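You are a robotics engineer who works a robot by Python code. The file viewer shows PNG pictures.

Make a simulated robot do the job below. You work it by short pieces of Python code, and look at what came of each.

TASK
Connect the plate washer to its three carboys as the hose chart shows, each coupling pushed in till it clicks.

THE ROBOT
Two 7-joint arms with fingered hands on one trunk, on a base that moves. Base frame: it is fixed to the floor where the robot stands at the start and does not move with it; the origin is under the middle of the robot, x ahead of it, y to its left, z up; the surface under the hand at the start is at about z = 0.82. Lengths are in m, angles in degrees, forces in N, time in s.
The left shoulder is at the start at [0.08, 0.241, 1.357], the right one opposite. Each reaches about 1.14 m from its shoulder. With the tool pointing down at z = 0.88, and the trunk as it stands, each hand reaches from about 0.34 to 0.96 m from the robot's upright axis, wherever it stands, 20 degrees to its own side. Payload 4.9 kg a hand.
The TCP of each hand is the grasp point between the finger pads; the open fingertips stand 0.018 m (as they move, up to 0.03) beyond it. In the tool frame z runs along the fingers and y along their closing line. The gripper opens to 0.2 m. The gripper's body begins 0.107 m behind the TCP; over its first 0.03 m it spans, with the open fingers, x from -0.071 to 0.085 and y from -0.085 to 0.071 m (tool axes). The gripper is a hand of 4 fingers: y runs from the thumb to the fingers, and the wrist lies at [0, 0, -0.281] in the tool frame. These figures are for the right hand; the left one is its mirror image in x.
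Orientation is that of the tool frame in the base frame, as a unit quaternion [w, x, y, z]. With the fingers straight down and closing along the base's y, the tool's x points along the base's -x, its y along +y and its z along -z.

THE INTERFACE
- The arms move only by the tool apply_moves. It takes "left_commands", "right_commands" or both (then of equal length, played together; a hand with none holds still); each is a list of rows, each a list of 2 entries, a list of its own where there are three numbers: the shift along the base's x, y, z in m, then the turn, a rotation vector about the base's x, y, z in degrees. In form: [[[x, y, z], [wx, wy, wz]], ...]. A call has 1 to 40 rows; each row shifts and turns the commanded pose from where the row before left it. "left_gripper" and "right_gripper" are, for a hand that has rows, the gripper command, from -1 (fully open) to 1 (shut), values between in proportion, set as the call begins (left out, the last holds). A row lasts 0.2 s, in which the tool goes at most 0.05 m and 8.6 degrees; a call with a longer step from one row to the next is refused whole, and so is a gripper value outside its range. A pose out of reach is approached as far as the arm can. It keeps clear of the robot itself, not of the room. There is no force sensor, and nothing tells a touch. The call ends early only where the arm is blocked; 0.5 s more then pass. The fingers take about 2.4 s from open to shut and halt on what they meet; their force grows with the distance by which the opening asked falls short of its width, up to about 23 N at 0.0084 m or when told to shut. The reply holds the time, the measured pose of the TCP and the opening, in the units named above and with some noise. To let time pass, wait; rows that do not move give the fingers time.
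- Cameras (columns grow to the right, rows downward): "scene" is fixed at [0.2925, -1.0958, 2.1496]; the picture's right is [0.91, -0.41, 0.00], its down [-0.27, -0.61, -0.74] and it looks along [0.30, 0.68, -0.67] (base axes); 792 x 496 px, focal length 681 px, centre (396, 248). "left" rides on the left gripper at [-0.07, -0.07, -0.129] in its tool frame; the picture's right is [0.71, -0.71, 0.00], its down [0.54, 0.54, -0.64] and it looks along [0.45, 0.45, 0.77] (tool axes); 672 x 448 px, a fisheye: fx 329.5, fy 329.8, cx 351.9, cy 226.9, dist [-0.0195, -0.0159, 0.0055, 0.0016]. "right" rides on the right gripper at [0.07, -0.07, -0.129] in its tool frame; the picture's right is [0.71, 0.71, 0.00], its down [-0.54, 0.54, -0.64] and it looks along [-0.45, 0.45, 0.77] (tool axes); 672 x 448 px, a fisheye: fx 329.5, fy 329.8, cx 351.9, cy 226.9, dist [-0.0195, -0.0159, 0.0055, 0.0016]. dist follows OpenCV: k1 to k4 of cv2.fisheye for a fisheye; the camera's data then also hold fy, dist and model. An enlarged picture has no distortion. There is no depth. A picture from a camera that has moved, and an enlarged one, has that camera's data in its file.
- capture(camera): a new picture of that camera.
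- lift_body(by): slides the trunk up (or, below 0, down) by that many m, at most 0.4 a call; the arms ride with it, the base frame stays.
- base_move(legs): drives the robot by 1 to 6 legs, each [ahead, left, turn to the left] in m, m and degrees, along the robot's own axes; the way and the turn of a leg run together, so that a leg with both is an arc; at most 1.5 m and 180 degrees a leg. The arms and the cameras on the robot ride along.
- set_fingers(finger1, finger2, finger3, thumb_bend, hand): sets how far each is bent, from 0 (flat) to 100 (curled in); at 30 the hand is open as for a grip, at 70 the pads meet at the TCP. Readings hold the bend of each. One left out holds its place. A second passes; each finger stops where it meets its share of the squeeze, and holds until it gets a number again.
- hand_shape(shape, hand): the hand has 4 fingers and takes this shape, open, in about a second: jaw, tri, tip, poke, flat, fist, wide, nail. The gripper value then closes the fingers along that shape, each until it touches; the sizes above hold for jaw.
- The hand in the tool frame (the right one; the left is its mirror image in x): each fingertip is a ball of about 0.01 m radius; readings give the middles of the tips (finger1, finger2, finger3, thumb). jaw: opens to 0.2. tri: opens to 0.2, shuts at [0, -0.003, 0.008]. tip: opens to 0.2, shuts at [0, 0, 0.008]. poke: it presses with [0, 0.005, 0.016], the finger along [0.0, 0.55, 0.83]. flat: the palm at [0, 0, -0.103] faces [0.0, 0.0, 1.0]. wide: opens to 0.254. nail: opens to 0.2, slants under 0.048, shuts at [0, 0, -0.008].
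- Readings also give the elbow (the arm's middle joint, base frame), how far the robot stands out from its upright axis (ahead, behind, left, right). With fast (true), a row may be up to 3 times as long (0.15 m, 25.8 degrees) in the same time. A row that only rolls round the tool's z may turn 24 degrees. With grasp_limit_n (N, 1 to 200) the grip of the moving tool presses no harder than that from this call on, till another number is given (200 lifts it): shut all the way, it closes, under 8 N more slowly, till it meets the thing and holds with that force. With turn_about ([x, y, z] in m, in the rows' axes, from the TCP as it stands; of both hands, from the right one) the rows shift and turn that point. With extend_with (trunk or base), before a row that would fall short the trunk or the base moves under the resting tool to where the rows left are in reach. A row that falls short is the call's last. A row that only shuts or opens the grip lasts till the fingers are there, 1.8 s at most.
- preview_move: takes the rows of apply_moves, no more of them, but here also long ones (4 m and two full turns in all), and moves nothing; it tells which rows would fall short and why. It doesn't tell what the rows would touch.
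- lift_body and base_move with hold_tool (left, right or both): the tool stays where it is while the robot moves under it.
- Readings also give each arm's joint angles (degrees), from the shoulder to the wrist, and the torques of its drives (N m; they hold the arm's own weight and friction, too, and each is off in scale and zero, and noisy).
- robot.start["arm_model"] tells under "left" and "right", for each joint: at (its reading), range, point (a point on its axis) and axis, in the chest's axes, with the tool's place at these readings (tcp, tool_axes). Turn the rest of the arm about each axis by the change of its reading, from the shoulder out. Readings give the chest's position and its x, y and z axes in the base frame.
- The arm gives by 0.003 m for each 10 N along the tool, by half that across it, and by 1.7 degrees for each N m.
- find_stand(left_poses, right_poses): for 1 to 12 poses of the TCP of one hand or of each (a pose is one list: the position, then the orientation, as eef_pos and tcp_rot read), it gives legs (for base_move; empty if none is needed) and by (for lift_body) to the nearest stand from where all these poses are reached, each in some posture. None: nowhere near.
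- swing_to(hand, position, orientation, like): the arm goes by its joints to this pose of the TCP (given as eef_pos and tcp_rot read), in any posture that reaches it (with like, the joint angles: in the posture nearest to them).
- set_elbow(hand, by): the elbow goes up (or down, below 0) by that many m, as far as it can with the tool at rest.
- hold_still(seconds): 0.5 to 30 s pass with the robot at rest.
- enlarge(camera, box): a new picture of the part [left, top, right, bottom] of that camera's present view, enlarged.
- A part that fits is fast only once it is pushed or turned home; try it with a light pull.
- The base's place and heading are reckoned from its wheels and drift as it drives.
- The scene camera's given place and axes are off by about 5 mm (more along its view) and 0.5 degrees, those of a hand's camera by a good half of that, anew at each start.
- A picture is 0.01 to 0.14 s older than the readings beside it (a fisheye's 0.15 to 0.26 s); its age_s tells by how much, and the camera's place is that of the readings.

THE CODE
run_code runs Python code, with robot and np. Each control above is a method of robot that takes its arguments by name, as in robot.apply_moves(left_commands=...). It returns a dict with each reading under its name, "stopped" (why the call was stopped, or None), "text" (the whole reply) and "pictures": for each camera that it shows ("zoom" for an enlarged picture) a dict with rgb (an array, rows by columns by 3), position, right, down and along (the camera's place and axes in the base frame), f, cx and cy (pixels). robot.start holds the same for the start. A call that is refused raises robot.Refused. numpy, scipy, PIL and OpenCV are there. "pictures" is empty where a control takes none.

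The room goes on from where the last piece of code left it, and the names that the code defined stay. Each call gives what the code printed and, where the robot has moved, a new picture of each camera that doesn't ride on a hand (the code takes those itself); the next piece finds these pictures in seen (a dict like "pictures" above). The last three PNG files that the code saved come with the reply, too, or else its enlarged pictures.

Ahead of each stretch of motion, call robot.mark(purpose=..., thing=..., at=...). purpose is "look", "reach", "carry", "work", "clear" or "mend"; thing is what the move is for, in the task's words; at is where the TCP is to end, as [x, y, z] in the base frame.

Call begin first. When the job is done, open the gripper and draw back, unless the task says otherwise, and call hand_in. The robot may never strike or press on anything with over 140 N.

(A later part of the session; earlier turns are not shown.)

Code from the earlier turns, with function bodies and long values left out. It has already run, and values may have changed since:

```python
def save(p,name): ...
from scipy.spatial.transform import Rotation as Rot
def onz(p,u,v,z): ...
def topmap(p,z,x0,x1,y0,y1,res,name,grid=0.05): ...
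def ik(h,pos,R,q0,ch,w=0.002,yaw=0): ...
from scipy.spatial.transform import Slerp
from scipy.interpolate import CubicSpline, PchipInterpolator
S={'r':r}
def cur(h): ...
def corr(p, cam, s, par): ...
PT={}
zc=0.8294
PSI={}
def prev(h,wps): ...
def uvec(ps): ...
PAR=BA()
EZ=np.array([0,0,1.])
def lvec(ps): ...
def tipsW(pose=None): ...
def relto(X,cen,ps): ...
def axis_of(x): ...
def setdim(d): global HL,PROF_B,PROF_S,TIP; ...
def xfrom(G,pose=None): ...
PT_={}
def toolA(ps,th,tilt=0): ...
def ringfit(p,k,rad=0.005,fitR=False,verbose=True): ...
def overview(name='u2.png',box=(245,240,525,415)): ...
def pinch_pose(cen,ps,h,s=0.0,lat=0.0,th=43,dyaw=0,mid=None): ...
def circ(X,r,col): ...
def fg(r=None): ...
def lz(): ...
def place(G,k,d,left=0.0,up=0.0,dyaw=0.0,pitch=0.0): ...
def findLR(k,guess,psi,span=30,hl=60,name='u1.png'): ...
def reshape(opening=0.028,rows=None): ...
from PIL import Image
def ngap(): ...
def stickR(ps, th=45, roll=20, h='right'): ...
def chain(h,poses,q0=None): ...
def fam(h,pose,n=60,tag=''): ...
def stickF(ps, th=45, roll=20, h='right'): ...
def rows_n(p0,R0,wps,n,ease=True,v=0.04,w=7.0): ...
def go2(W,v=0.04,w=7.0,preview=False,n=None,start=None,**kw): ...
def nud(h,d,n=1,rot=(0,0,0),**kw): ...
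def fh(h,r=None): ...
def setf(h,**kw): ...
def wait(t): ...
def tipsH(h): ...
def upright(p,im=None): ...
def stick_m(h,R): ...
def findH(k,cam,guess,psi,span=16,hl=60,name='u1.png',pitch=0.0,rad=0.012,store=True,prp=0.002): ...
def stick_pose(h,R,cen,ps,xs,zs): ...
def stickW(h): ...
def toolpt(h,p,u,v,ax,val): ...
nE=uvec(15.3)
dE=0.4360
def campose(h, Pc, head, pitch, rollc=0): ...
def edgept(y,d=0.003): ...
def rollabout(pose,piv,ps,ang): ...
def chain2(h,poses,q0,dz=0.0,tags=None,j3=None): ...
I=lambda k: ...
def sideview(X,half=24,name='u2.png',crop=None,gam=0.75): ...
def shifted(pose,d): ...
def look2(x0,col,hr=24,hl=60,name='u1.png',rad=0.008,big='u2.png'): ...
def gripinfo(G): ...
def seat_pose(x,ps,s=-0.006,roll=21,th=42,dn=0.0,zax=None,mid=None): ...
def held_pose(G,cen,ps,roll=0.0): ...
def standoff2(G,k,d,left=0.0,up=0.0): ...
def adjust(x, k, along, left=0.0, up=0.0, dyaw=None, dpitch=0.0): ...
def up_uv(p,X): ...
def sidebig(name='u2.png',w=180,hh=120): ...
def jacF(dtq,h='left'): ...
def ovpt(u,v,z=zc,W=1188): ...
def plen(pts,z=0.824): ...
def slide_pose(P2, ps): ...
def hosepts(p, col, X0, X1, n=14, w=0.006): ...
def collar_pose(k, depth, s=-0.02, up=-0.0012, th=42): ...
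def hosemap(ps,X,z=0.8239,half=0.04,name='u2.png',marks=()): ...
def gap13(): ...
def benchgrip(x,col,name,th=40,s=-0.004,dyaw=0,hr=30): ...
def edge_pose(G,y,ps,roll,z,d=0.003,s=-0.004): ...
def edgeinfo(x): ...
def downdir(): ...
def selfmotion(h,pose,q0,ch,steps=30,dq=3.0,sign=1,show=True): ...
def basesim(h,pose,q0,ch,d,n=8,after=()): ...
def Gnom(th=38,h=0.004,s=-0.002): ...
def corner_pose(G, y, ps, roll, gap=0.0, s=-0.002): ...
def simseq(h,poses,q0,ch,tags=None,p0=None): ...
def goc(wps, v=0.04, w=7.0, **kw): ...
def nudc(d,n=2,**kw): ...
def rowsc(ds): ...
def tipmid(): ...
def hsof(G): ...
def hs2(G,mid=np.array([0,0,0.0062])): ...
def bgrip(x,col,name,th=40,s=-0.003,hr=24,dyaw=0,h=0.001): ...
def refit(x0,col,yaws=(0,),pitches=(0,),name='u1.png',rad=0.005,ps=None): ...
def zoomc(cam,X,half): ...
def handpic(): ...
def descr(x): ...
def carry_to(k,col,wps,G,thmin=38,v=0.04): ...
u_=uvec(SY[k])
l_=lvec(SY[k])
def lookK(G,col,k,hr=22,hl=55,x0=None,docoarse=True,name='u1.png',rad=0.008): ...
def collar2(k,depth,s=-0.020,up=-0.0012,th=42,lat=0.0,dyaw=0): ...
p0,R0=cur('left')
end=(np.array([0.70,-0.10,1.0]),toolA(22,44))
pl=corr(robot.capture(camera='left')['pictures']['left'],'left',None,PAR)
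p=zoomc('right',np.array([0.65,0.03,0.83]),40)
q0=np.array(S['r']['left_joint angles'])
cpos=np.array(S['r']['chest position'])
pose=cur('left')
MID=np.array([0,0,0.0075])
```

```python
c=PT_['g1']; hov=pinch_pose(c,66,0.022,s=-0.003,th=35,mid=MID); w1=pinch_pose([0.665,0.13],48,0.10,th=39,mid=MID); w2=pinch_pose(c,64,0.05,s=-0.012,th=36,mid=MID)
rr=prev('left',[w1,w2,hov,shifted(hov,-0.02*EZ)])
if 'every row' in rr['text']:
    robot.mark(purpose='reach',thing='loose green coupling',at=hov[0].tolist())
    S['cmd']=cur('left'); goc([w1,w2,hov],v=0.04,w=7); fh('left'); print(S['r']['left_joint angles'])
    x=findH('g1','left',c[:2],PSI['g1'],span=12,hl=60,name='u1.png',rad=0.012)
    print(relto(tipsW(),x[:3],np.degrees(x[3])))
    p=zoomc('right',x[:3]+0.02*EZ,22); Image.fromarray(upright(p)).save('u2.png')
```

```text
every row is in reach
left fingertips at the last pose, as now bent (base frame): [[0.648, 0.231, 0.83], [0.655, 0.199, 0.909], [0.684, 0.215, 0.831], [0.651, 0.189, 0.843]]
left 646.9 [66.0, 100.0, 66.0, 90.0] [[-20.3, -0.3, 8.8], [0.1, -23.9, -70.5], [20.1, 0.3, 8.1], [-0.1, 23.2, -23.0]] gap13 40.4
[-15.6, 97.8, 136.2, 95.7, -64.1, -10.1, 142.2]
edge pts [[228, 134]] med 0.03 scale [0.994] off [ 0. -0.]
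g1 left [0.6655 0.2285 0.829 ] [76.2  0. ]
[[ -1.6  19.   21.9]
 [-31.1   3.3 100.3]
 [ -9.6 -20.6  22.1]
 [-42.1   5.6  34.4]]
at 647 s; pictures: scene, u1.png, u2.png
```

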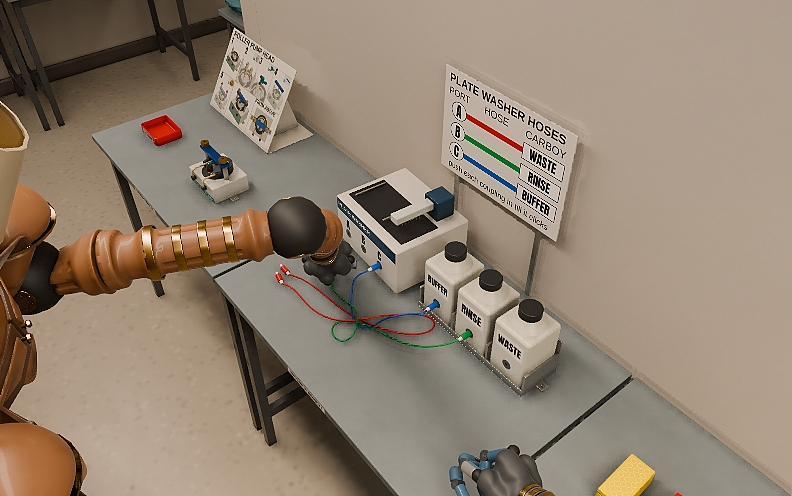

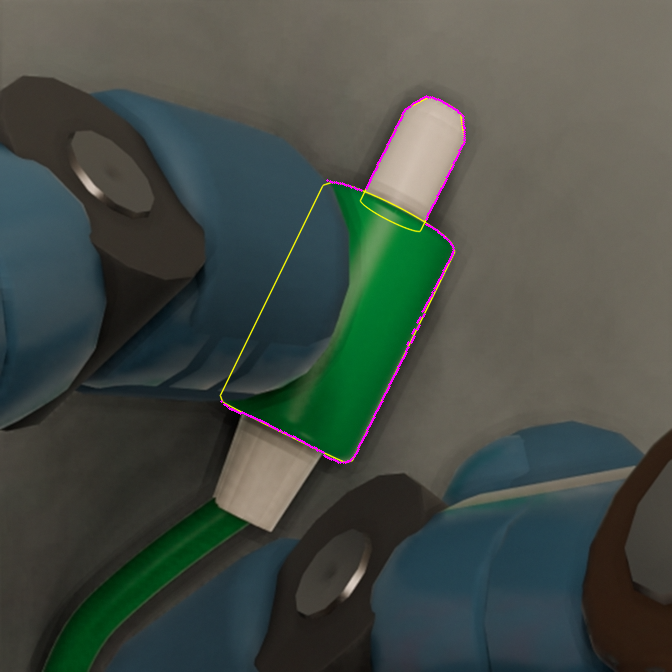

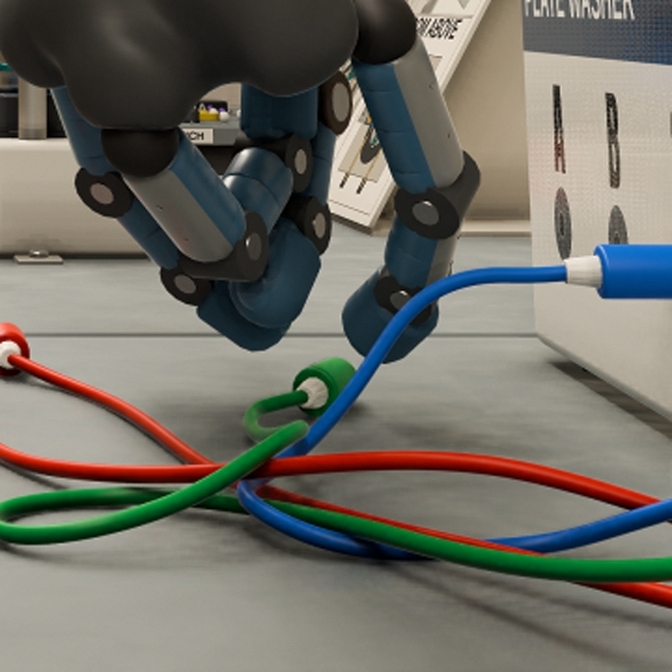

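```python
def bgrip1(x,key,name,th=40,s=-0.003,dyaw=0,h=0.0005):
    c=np.r_[x[:2],zc]; ps=np.degrees(x[3]); gp=pinch_pose(c,ps,h,s=s,th=th,mid=[0,0,0.0078],dyaw=dyaw)
    robot.mark(purpose='reach',thing=name,at=gp[0].tolist())
    tq=np.array(S['r']['left_joint torques']); S['cmd']=S.get('lp0',None) or cur('left'); S['lp0']=None
    goc([gp],v=0.007,w=6); print('tips',(tipsW()[[0,2],2]-0.8215)*1000,'lag',((cur('left')[0]-gp[0])*1000).round(1),jacF(np.array(S['r']['left_joint torques'])-tq).round(1),S['r']['left_joint angles'])
    setf('left',finger1=90,finger3=90); print('tips',(tipsW()[[0,2],2]-0.8215)*1000,'lag',((cur('left')[0]-gp[0])*1000).round(1))
    x=findH(key,'left',c[:2],ps+dyaw/2,span=8,hl=55,name='u1.png',rad=0.005); G=descr(x); gripinfo(G); hs2(G); return x,G
S['lp0']=handpic()
x,G=bgrip1(x,'g1','loose green coupling',th=36,dyaw=-6)
def rows_fast(p0,R0,wps,v,w):
    ps=[np.array(p0)]+[np.array(p) for p,_ in wps]; Rs=[R0]+[R for _,R in wps]
    seg=[max(np.linalg.norm(ps[i+1]-ps[i])/v,np.degrees(Rot.from_matrix(Rs[i+1]@Rs[i].T).magnitude())/w,0.8) for i in range(len(wps))]
    T=np.r_[0,np.cumsum(seg)]; fp=PchipInterpolator(T,np.array(ps)); fr=Slerp(T,Rot.from_matrix(np.array(Rs)))
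    n=int(np.ceil(T[-1]))+2; sp=np.ones(n); sp[0]=sp[-1]=0.35; sp[1]=sp[-2]=0.75
    ts=np.clip(np.r_[0,np.cumsum(sp)]/sp.sum()*T[-1],0,T[-1]); X=fp(ts); RR_=fr(ts)
    return [[a.tolist(),b.tolist()] for a,b in zip(np.diff(X,axis=0),np.degrees((RR_[1:]*RR_[:-1].inv()).as_rotvec()))]
Gs=Gnom(36,h=0.003,s=-0.003)
W=[held_pose(Gs,[0.670,0.218,0.862],62),held_pose(Gs,[0.715,0.14,0.922],28),held_pose(Gs,[0.75,-0.01,0.925],-18),held_pose(Gs,[0.70,-0.16,0.885],-55),held_pose(Gs,[0.645,-0.215,0.848],-73),held_pose(Gs,[0.64,-0.22,0.8305],-75)]
rows=rows_fast(*S['cmd'],W,0.05,11); print(len(rows),max(np.linalg.norm(b) for a,b in rows),robot.preview_move(left_commands=rows)['text'][:300])
```

```text
tips [11.2392 10.9177] lag [2.2 2.9 2.5] [ 1.2 -1.1 -5.8] [-10.5, 98.9, 143.6, 92.0, -67.2, -1.0, 144.6]
left 649.9 [69.0, 100.0, 70.0, 89.0] [[-15.7, 1.1, 4.8], [0.1, -23.9, -70.5], [15.2, 1.5, 5.3], [-0.1, 23.2, -23.0]] gap13 30.9
tips [10.4228  9.6741] lag [1.6 2.3 0.2]
edge pts [[181, 161]] med 0.03 scale [0.993] off [-0. -0.]
g1 left [0.6637 0.2285 0.829 ] [73.4  0. ]
centre [0.6637 0.2285 0.829 ] yaw 73.4 pitch 0.0 | tool: centre [-2.  -0.3  8.9] axis [-0.057 -0.809  0.585] | pic-reading [-1.  -0.9 -0.4]
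pinch: s -3.6  above axis 2.2  side -1.6 | theta_rel 35.9 yaw_rel 3.2 gap 30.9
   with nominal tips: h 2.0 s -1.9
16 10.782810065736104 every row is in reach
left fingertips at the last pose, as now bent (base frame): [[0.655, -0.21, 0.835], [0.634, -0.191, 0.91], [0.626, -0.217, 0.835], [0.631, -0.181, 0.845]]
at 650 s; pictures: scene, u1.png
```

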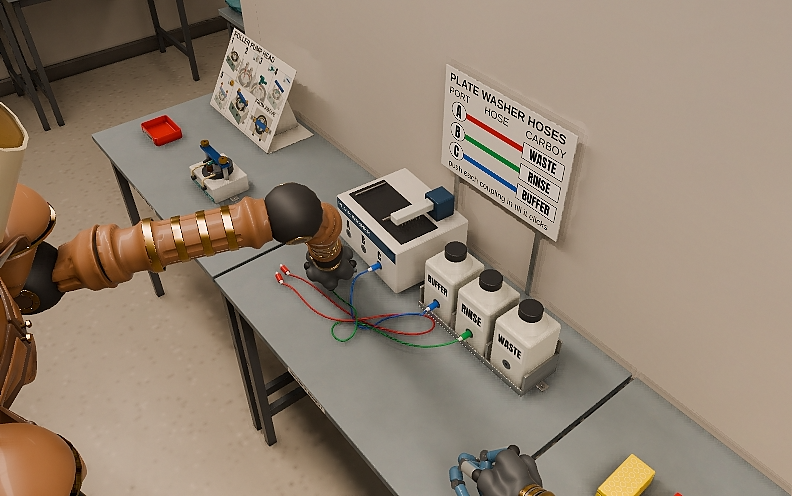

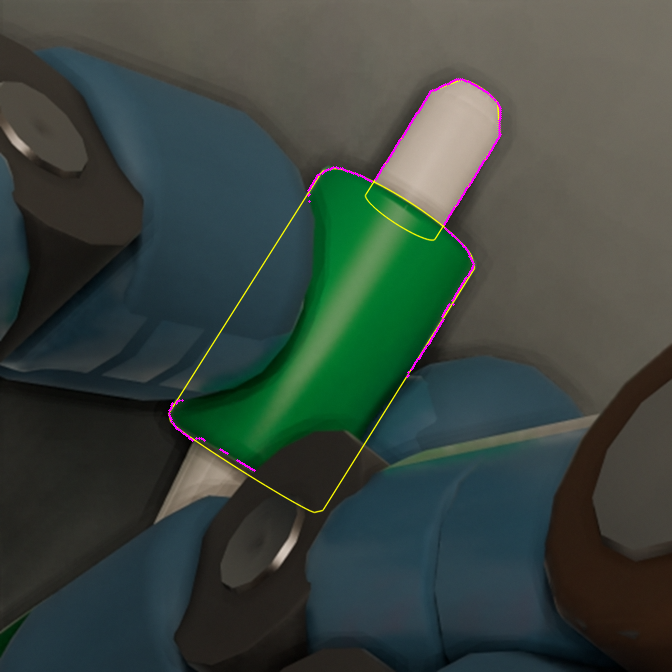

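```python
robot.mark(purpose='carry',thing='loose green coupling, laid aside off the red hose',at=W[-1][0].tolist())
S['r']=r=robot.apply_moves(left_commands=rows,fast=True); S['cmd']=W[-1]
print(r['stopped'],[r[q] for q in r if 'out of' in q]); fh('left'); print(r['left_joint angles'],(cur('left')[0]-W[-1][0])*1000)
overview('u2.png')
if gap13()>0.027: x,G=look2(xfrom(G),'g',hr=24,hl=55,big=None,rad=0.006); hs2(G)
```

```text
None []
left 654.3 [70.0, 100.0, 69.0, 89.0] [[-14.9, 1.2, 4.7], [0.1, -23.9, -70.5], [14.9, 2.1, 5.9], [-0.1, 23.2, -23.0]] gap13 29.8
[-44.6, 73.4, 111.6, 98.9, -44.8, -98.9, 42.4] [ 1.1174  0.744  -1.7676]
coarse shift [-3.6  0.5 -2.7] [0.0008, 0.0008]
edge pts [[82, 22], [199, 101]] med 0.04 scale [1.005 1.009] off [ 0.7  0.2 -0.6 -0.6]
centre [ 0.639  -0.2162  0.828 ] yaw -71.5 pitch 0.3 | tool: centre [ 0.4  2.6 12.1] axis [-0.056 -0.813  0.579] | pic-reading [-1.   0.9  1.5]
pinch: s -3.2  above axis 6.1  side 0.6 | theta_rel 35.4 yaw_rel 3.2 gap 29.8
   with nominal tips: h 6.3 s -1.3
at 654 s; pictures: scene, u2.png, u1.png
```

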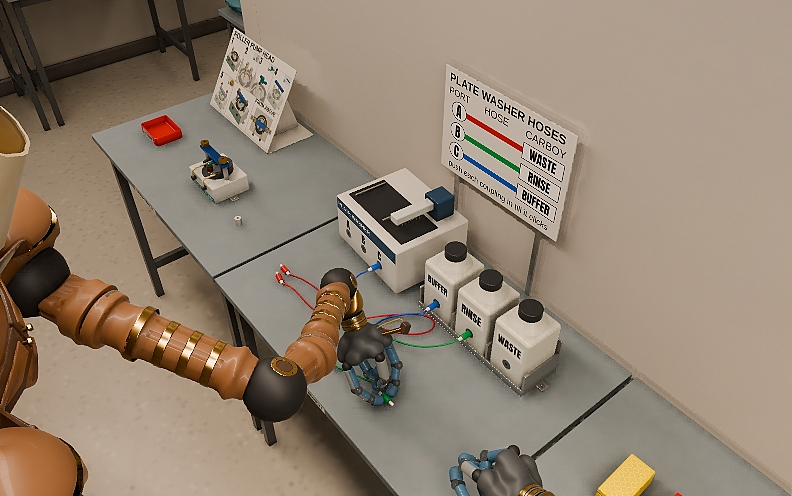

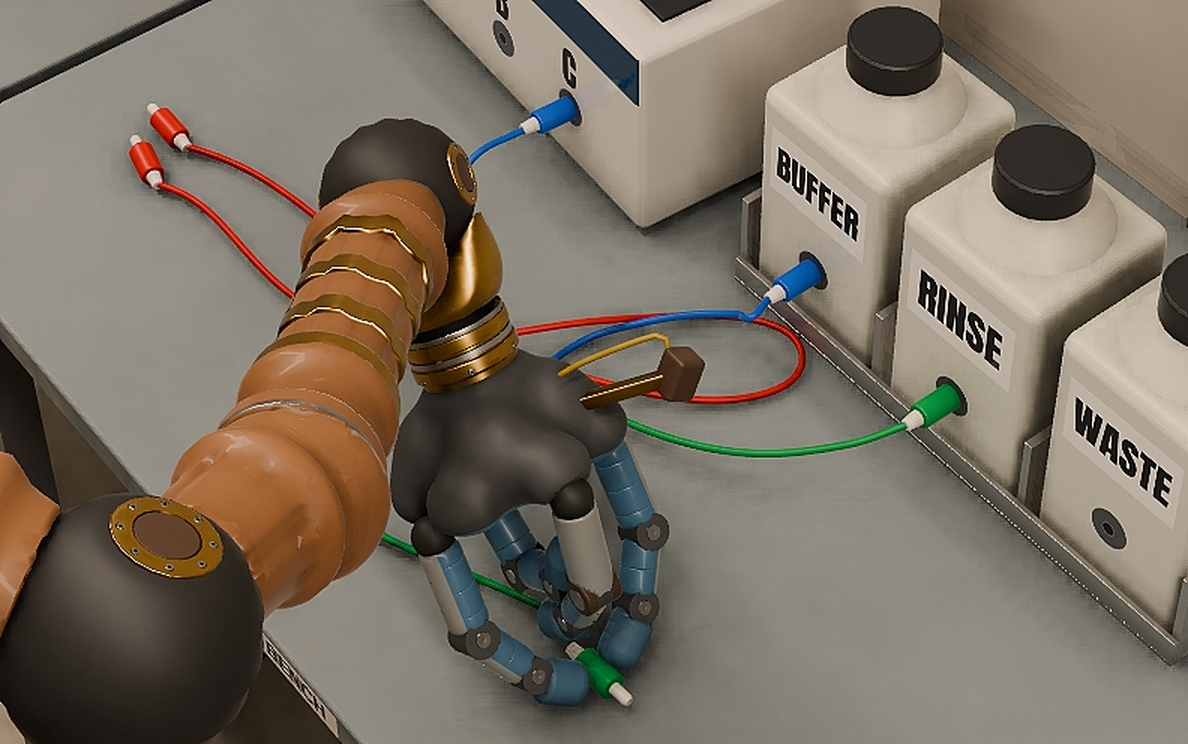

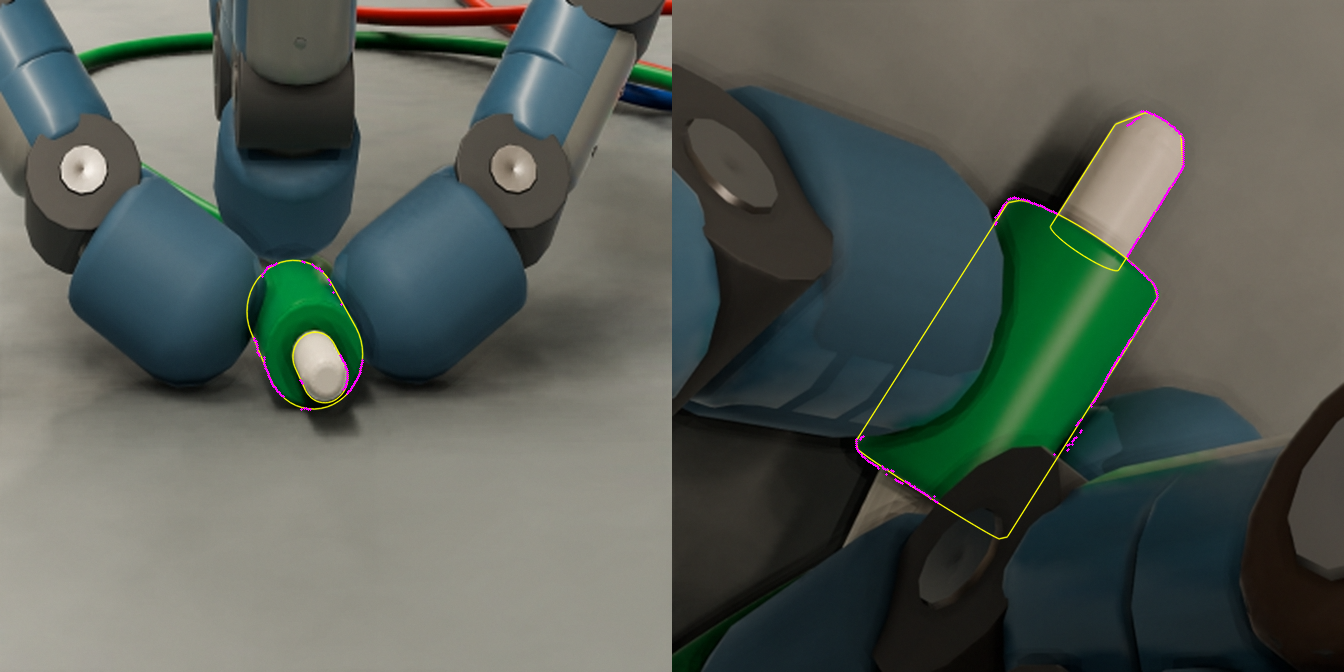

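```python
q0=np.array(S['r']['left_joint angles']); cpos=np.array(S['r']['chest position']); pose=cur('left')
c=PT_['r2']; Gs=Gnom(38,h=0.003,s=-0.003)
A1=[shifted(pose,0.035*EZ),pinch_pose([0.60,-0.11],-118,0.08,th=34,mid=MID),pinch_pose([0.55,0.05],-180,0.09,th=28,mid=MID),pinch_pose([0.53,0.20],120,0.06,th=34,mid=MID),pinch_pose(c,94,0.022,s=-0.003,th=38,mid=MID),pinch_pose(c,94,0.002,s=-0.003,th=38,mid=MID)]
A2=[held_pose(Gs,[0.51,0.17,0.89],130),held_pose(Gs,[0.51,0.0,0.90],178),held_pose(Gs,[0.535,-0.16,0.87],215),held_pose(Gs,[0.555,-0.255,0.831],235),held_pose(Gs,edgept(-0.28,0.0),238,18),held_pose(Gs,[0.62,-0.33,0.87],275),held_pose(Gs,[0.78,-0.32,0.875],335),standoff2(Gs,'WAS',-0.013),standoff2(Gs,'WAS',0.02)]
simseq('left',A1+A2,q0,cpos,None,pose)
prev('left',A1+A2[:5]);
```

```text
0 [ -45.   75.  109.  101.  -47. -101.   43.] err 0.0000 elbow [ 0.37 -0.38  1.22]
    1 [ -31.   74.   99.   87.  -72. -115.    4.] err 0.0000 elbow [ 0.43 -0.29  1.22]
    2 [ -29.   65.   85.   86.  -89. -109.  -60.] err 0.0000 elbow [ 0.42 -0.27  1.17]
    3 [ -33.   50.   80.   97.  -81.  -86. -118.] err 0.0000 elbow [ 0.35 -0.26  1.07]
    4 [ -37.   38.   83.  104.  -63.  -74. -142.] err 0.0000 elbow [ 0.29 -0.24  1.  ]
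    5 [ -38.   37.   84.  102.  -62.  -73. -140.] err 0.0000 elbow [ 0.28 -0.24  1.  ]
    6 [ -35.   50.   80.   95.  -87.  -91. -106.] err 0.0000 elbow [ 0.35 -0.27  1.07]
    7 [ -34.   61.   85.   84.  -92. -114.  -58.] err 0.0000 elbow [ 0.39 -0.29  1.14]
    8 [ -39.   72.  102.   85.  -83. -114.  -16.] err 0.0000 elbow [ 0.4  -0.34  1.2 ]
    9 [ -43.   75.  111.   87.  -71. -107.    6.] err 0.0000 elbow [ 0.38 -0.37  1.22]
    10 [ -48.   77.  118.  102.  -57. -106.  -11.] err 0.0000 elbow [ 0.36 -0.4   1.23]
    11 [-48.  88. 121. 100. -58. -91.  34.] err 0.0000 elbow [ 0.36 -0.41  1.31]
    12 [-50.  95. 129.  95. -41. -47.  78.] err 0.0000 elbow [ 0.35 -0.43  1.37]
    13 [-46.  91. 128.  71. -98. -17. 170.] err 0.0000 elbow [ 0.37 -0.4   1.33]
    14 [-46.  84. 116.  64. -90. -26. 172.] err 0.0032 elbow [ 0.38 -0.4   1.28]
    margin 0.0
every row is in reach
left fingertips at the last pose, as now bent (base frame): [[0.543, -0.281, 0.839], [0.525, -0.24, 0.906], [0.519, -0.266, 0.83], [0.547, -0.244, 0.843]]
at 654 s; pictures: scene
```

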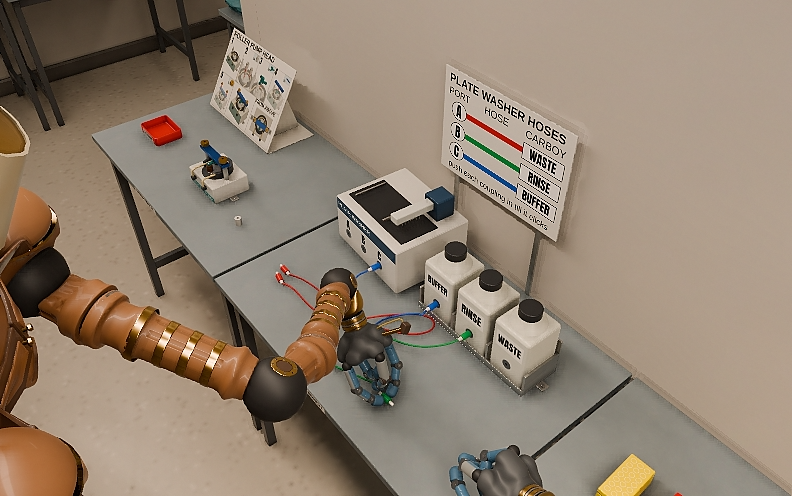

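```python
import io,contextlib
def simq(h,poses,q0,ch,p0):
    q=np.array(q0,float); p_,R_=p0; out=[]
    for p1,R1 in poses:
        sl=Slerp([0,1],Rot.from_matrix([R_,R1])); em=0
        for t in np.linspace(0,1,6)[1:]:
            q,e,pts=ik(h,p_+(np.array(p1)-p_)*t,sl(t).as_matrix(),q,ch); em=max(em,e)
        out.append((q.copy(),em)); p_,R_=np.array(p1),R1
    return out
for d in [(0,-0.08,0),(0,-0.13,0),(0,-0.13,0.06),(-0.03,-0.16,0.05),(0,-0.10,0.1)]:
    d=np.array(d); o=simq('left',A1+A2,q0,cpos+d,(pose[0]+d,pose[1]))
    print(d,'maxerr',[round(e,3) for q,e in o if e>0.001],'pick',o[5][0].round(0),'edge',o[10][0].round(0),'WAS',o[13][0].round(0),o[14][0].round(0))
```

```text
[ 0.   -0.08  0.  ] maxerr [] pick [ -25.   39.   80.   97.  -60.  -69. -146.] edge [ -40.   74.  116.  101.  -61. -109.  -17.] WAS [-32. 101. 147.  76. -80.  -5. 130.] [-34.  95. 137.  68. -97. -13. 155.]
[ 0.   -0.13  0.  ] maxerr [] pick [ -17.   41.   77.   92.  -59.  -67. -149.] edge [ -34.   73.  115.   99.  -63. -111.  -21.] WAS [-29. 101. 147.  78. -58.  -8. 105.] [-27.  99. 145.  71. -88.  -9. 136.]
[ 0.   -0.13  0.06] maxerr [] pick [ -12.   31.   66.   86.  -52.  -69. -138.] edge [ -35.   66.  114.   93.  -55. -110.  -17.] WAS [-28.  95. 147.  72. -48.  -7.  98.] [-25.  92. 147.  64. -85.  -6. 133.]
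[-0.03 -0.16  0.05] maxerr [] pick [  -4.   35.   61.   79.  -55.  -67. -138.] edge [ -29.   66.  111.   88.  -56. -111.  -15.] WAS [-24.  94. 147.  67. -74.  -7. 121.] [-24.  88. 138.  58. -96. -13. 151.]
[ 0.  -0.1  0.1] maxerr [] pick [ -12.   24.   59.   84.  -49.  -71. -130.] edge [ -38.   61.  114.   89.  -48. -109.  -12.] WAS [-30.  89. 147.  66. -53.  -5. 106.] [-30.  84. 139.  58. -94. -10. 155.]
at 654 s; pictures: none, as the robot has not moved
```

```python
robot.mark(purpose='clear',thing='loose green coupling',at=(pose[0]+0.04*EZ).tolist())
setf('left',finger1=66,finger3=66)
S['cmd']=cur('left'); goc([shifted(S['cmd'],0.04*EZ-0.005*uvec(-75))],v=0.02)
robot.mark(purpose='reach',thing='red coupling for WASTE (stand shifted so the wrist can reach the socket)',at=cur('left')[0].tolist())
S['r']=r=robot.base_move(legs=[[0,-0.13,0]],hold_tool='left'); print(r['stopped'],r['robot x, y, heading'],r['left_joint angles'],cur('left')[0],cur('right')[0])
p=zoomc('right',PT['WAS'],30); ringfit(p,'WAS',rad=0.012); Image.fromarray(upright(p)).save('u1.png')
overview('u2.png')
prev('left',A1[1:]+A2[:5]);
```

```text
left 655.6 [67.0, 100.0, 66.0, 91.0] [[-18.8, 0.3, 7.2], [0.1, -23.9, -70.5], [18.7, 0.1, 7.9], [-0.1, 23.2, -23.0]] gap13 37.5
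None [-0.0372, -0.4757, 0.4] [-30.9, 72.2, 104.6, 97.4, -49.8, -108.4, 35.5] [ 0.639  -0.2091  0.8779] [ 0.6865 -0.6358  0.9821]
ring WAS shift mm [ 2.9 -0.6] scale% 0.5 score 0.99
every row is in reach
left fingertips at the last pose, as now bent (base frame): [[0.545, -0.288, 0.838], [0.524, -0.24, 0.905], [0.513, -0.267, 0.827], [0.546, -0.244, 0.842]]
at 661 s; pictures: scene, u1.png, u2.png
```

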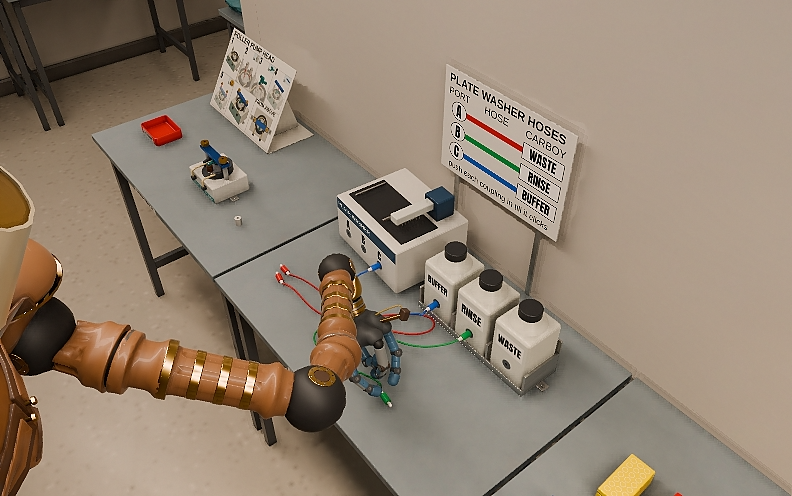

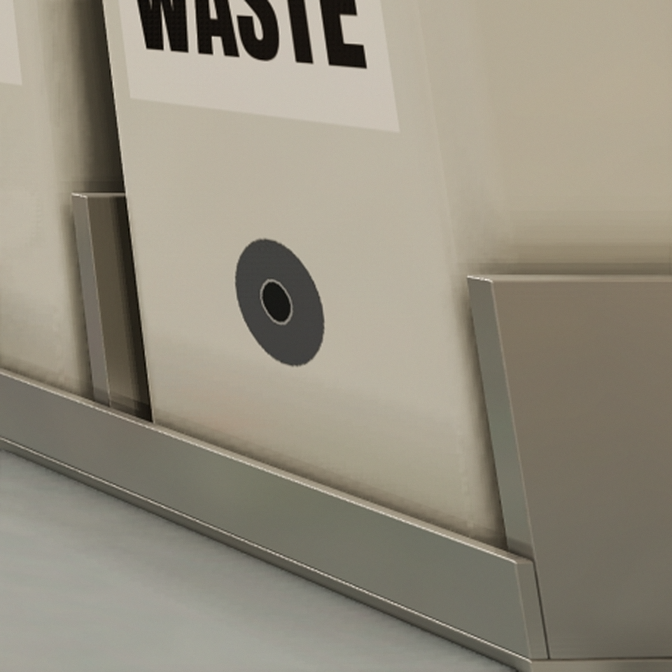

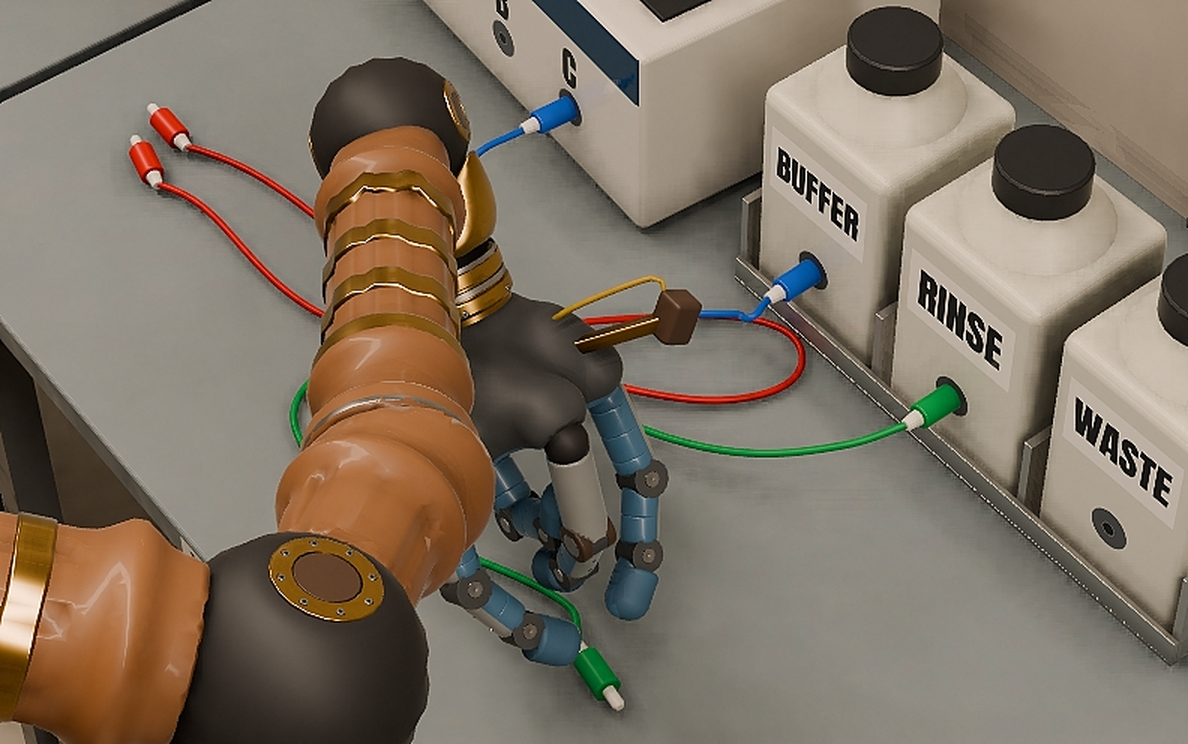

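```python
hov=A1[4]
robot.mark(purpose='reach',thing='red coupling for WASTE',at=hov[0].tolist())
S['cmd']=cur('left'); goc(A1[1:5],v=0.045,w=7.8); fh('left'); print(S['r']['left_joint angles'],S['r']['left_elbow'])
x=findH('r2','left',PT_['r2'][:2],PSI['r2'],span=12,hl=75,name='u1.png',rad=0.012)
print(relto(tipsW(),x[:3],np.degrees(x[3])))
overview('u2.png')
```

```text
left 666.9 [66.0, 100.0, 66.0, 90.0] [[-19.9, -0.2, 9.1], [0.1, -23.9, -70.5], [20.4, 0.8, 8.1], [-0.1, 23.2, -23.0]] gap13 40.3
[-18.5, 54.8, 91.1, 94.5, -68.1, -55.8, -157.9] [0.3983, -0.3072, 1.0932]
edge pts [[172, 94]] med 0.05 scale [0.984] off [-0. -0.]
r2 left [0.5265 0.2662 0.829 ] [92.2  0. ]
[[ -5.9  23.   23.9]
 [-35.6   1.6 101. ]
 [ -5.8 -17.4  23.9]
 [-43.4   1.8  34.6]]
at 667 s; pictures: scene, u1.png, u2.png
```

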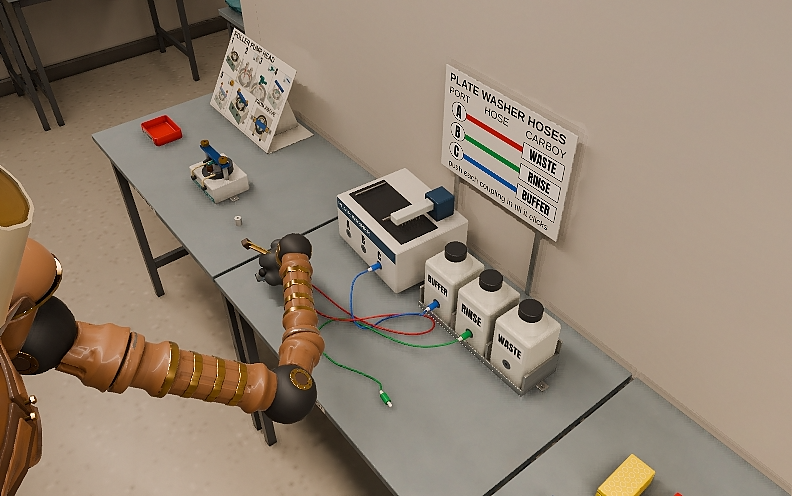

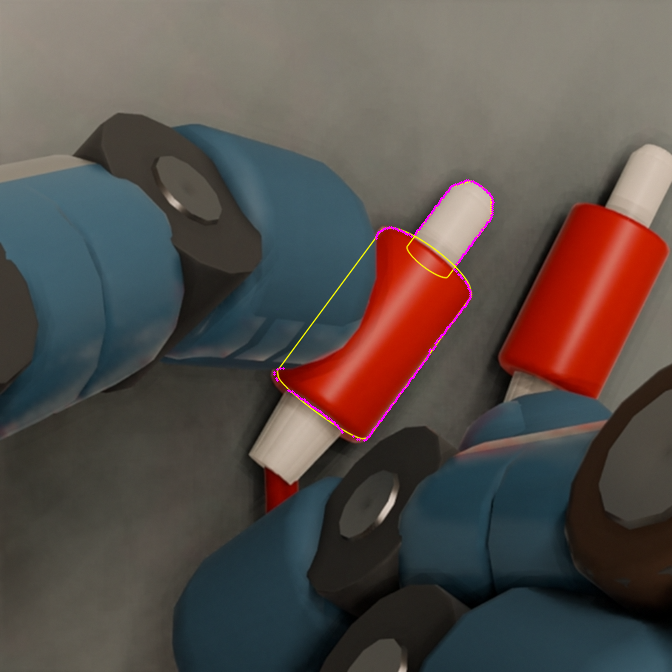

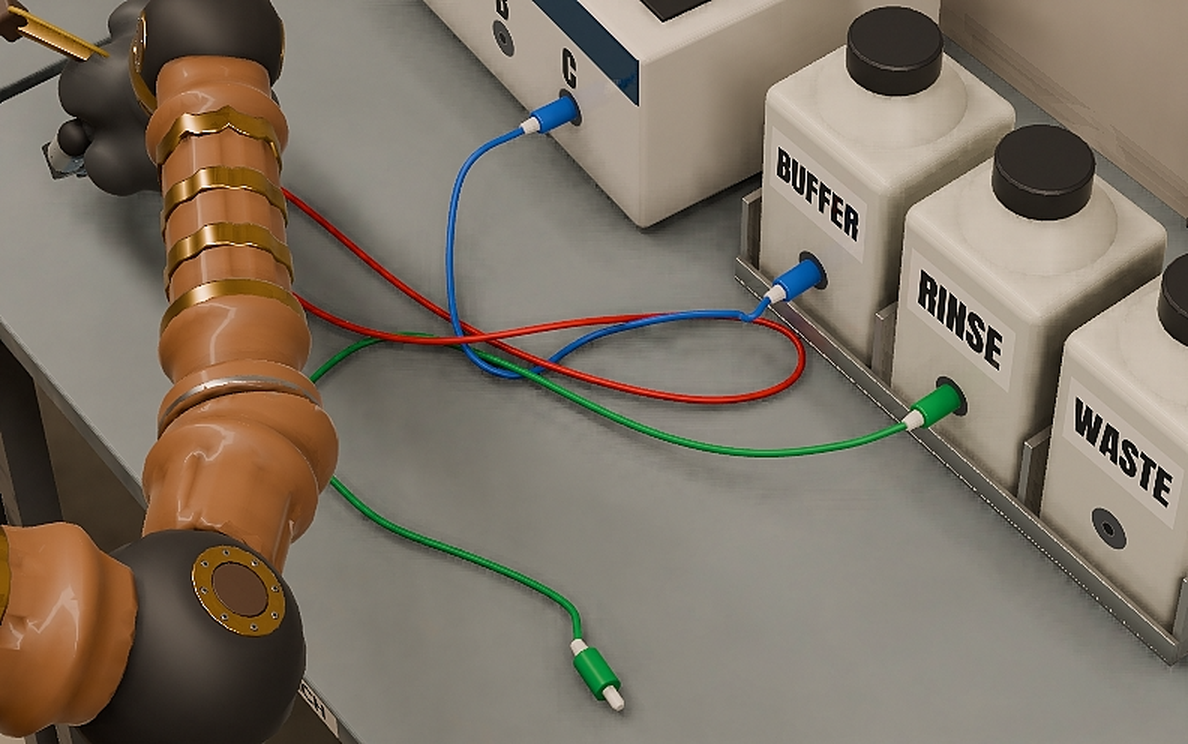

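```python
x2=x.copy(); p=S['zleft']
pts={'r1 rear centre':(548,380),'r1 front centre':(622,225),'r1 tip':(660,152)}
for n,(u,v) in pts.items(): print(n,relto(onz(p,u,v,0.829),x2[:3],np.degrees(x2[3])))
g=(onz(p,548,380,0.829)+onz(p,622,225,0.829))/2
x1=findH('r1','left',g[:2],101,span=8,hl=60,name='u1.png',rad=0.004)
for s in (-0.0128,-0.022,-0.04): print(s,relto(x1[:3]+s*axis_of(x1),x2[:3],np.degrees(x2[3])))
x=x2
```

```text
r1 rear centre [[ 12.3 -26.5   0. ]]
r1 front centre [[ 37.4 -21.6   0. ]]
r1 tip [[ 49.7 -19.6   0. ]]
edge pts [[262, 110]] med 0.04 scale [1.006] off [0. 0.]
r1 left [0.5494 0.2914 0.829 ] [102.   0.]
-0.0128 [[ 11.7 -26.    0. ]]
-0.022 [[  2.6 -27.5   0. ]]
-0.04 [[-15.1 -30.6   0. ]]
at 667 s; pictures: u1.png
```

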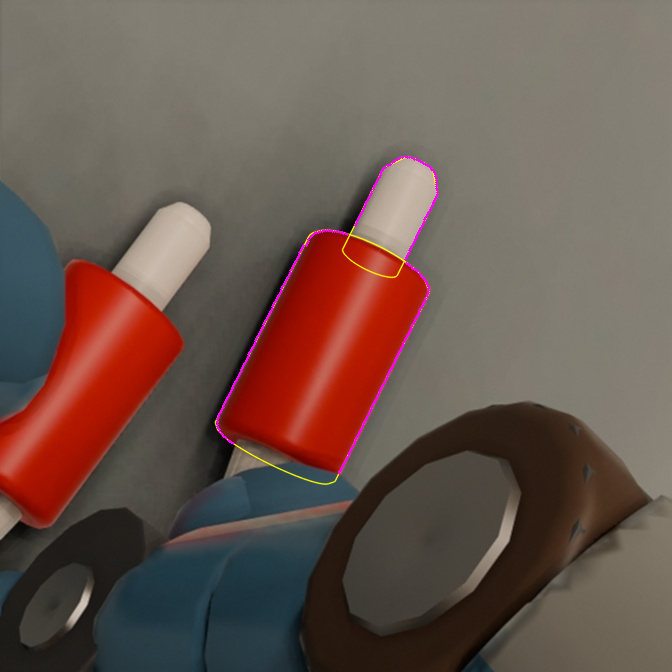

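```python
xx=x2.copy(); xx[:3]+=0.002*lvec(92)
S['lp0']=handpic()
x,G=bgrip1(xx,'r2','red coupling for WASTE',th=38,s=-0.005,dyaw=2)
p=zoomc('left',x[:3],90); save(p,'u2.png')
Gs=Gnom(38,h=0.004,s=-0.004)
W=[held_pose(Gs,[0.520,0.255,0.856],100),held_pose(Gs,[0.50,0.16,0.895],135),held_pose(Gs,[0.495,0.0,0.90],180),held_pose(Gs,[0.525,-0.16,0.875],216),held_pose(Gs,[0.553,-0.25,0.845],234),held_pose(Gs,[0.555,-0.255,0.8285],235)]
rows=rows_fast(*S['cmd'],W,0.055,12); print(len(rows),max(np.linalg.norm(b) for a,b in rows),robot.preview_move(left_commands=rows)['text'][:300])
```

```text
tips [10.3695 11.1241] lag [-0.2 -0.4  1.7] [-0.1 -0.1 -8.5] [-18.1, 54.0, 92.1, 92.4, -68.1, -54.0, -156.0]
left 669.9 [69.0, 100.0, 69.0, 90.0] [[-15.7, -0.1, 6.0], [0.1, -23.7, -70.9], [14.0, -0.7, 5.7], [-0.1, 23.2, -23.0]] gap13 29.7
tips [ 9.8828 10.6109] lag [-0.7  1.1  0.1]
edge pts [[165, 149]] med 0.03 scale [1.004] off [-0. -0.]
r2 left [0.5231 0.2645 0.829 ] [94.3  0. ]
centre [0.5231 0.2645 0.829 ] yaw 94.3 pitch 0.0 | tool: centre [-1.3 -1.3 12. ] axis [ 0.003 -0.787  0.617] | pic-reading [ 0.6 -1.4  1.5]
pinch: s -4.5  above axis 4.2  side -0.5 | theta_rel 38.1 yaw_rel -0.2 gap 29.7
   with nominal tips: h 3.7 s -4.6
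16 11.006155747633368 every row is in reach
left fingertips at the last pose, as now bent (base frame): [[0.57, -0.26, 0.832], [0.573, -0.229, 0.907], [0.545, -0.243, 0.832], [0.577, -0.222, 0.841]]
at 670 s; pictures: scene, u1.png, u2.png
```

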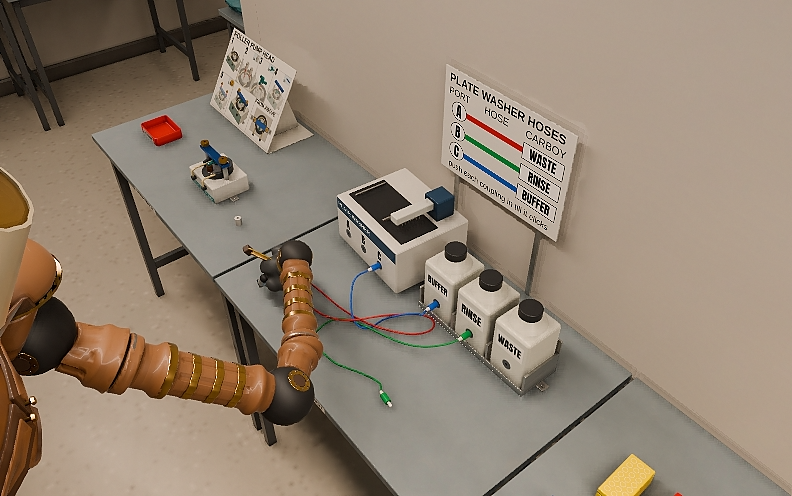

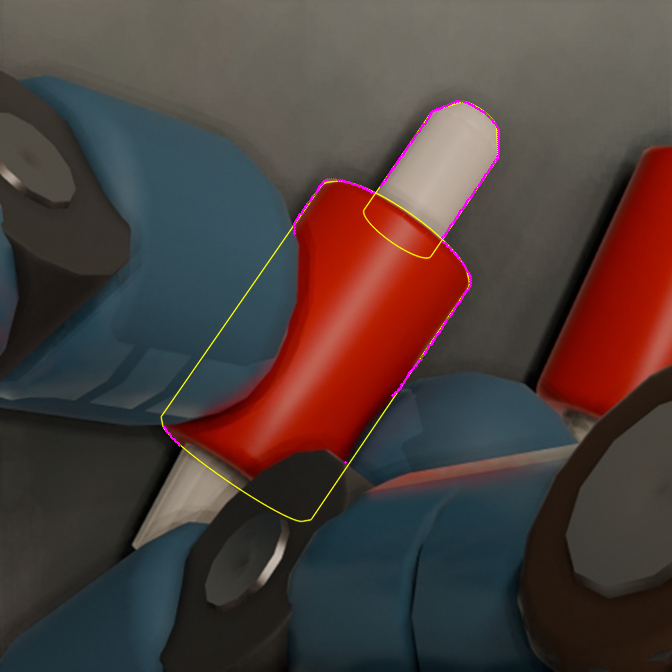

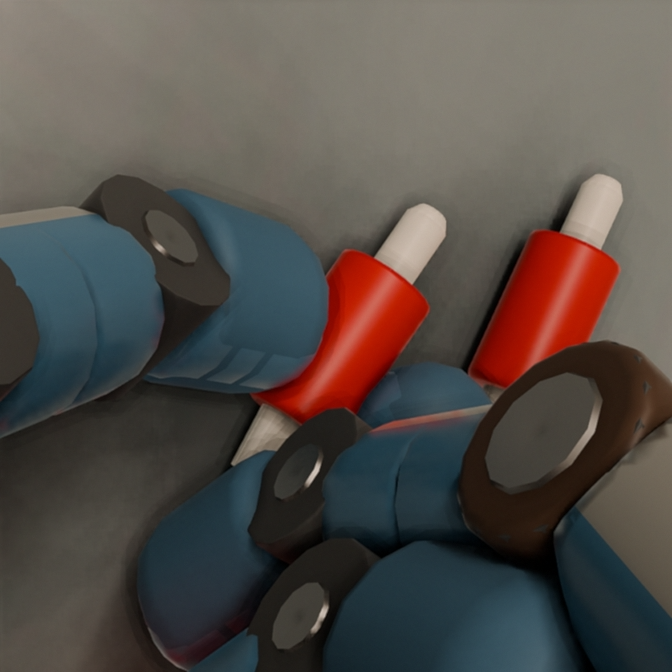

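```python
robot.mark(purpose='carry',thing='red coupling for WASTE, to the bench edge for a deeper grip',at=W[-1][0].tolist())
S['r']=r=robot.apply_moves(left_commands=rows,fast=True); S['cmd']=W[-1]
print(r['stopped'],[r[q] for q in r if 'out of' in q]); fh('left'); print(r['left_joint angles'],(cur('left')[0]-W[-1][0])*1000)
overview('u2.png',box=(255,280,535,455))
if gap13()>0.027: x,G=look2(xfrom(G),'r',hr=22,hl=55,big=None,rad=0.006); hs2(G); print('inside',nE@x[:3]-dE)
p=zoomc('right',np.array([0.62,-0.15,0.83]),70); Image.fromarray(upright(p)).save('u3.png')
```

```text
None []
left 673.6 [68.0, 100.0, 70.0, 90.0] [[-16.8, 0.7, 5.9], [0.1, -23.7, -70.9], [11.5, 2.5, 5.2], [-0.1, 23.2, -23.0]] gap13 28.4
[-26.2, 83.2, 120.6, 84.9, -89.3, -96.9, -6.0] [-0.0428  0.741  -0.7101]
coarse shift [-2.1  1.  -1.7] [0.0018, 0.0018]
edge pts [[27, 34], [200, 146]] med 0.05 scale [0.999 0.994] off [ 0.8  0.5 -1.1  0.1]
centre [ 0.5563 -0.2535  0.8277] yaw -130.1 pitch 1.3 | tool: centre [-1.   0.9 13.7] axis [ 0.093 -0.798  0.596] | pic-reading [0.1 0.6 1.3]
pinch: s -5.6  above axis 6.1  side 1.2 | theta_rel 36.8 yaw_rel -5.4 gap 28.4
   with nominal tips: h 6.6 s -3.7
inside 0.03371689192889615
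at 674 s; pictures: scene, u2.png, u1.png, u3.png
```

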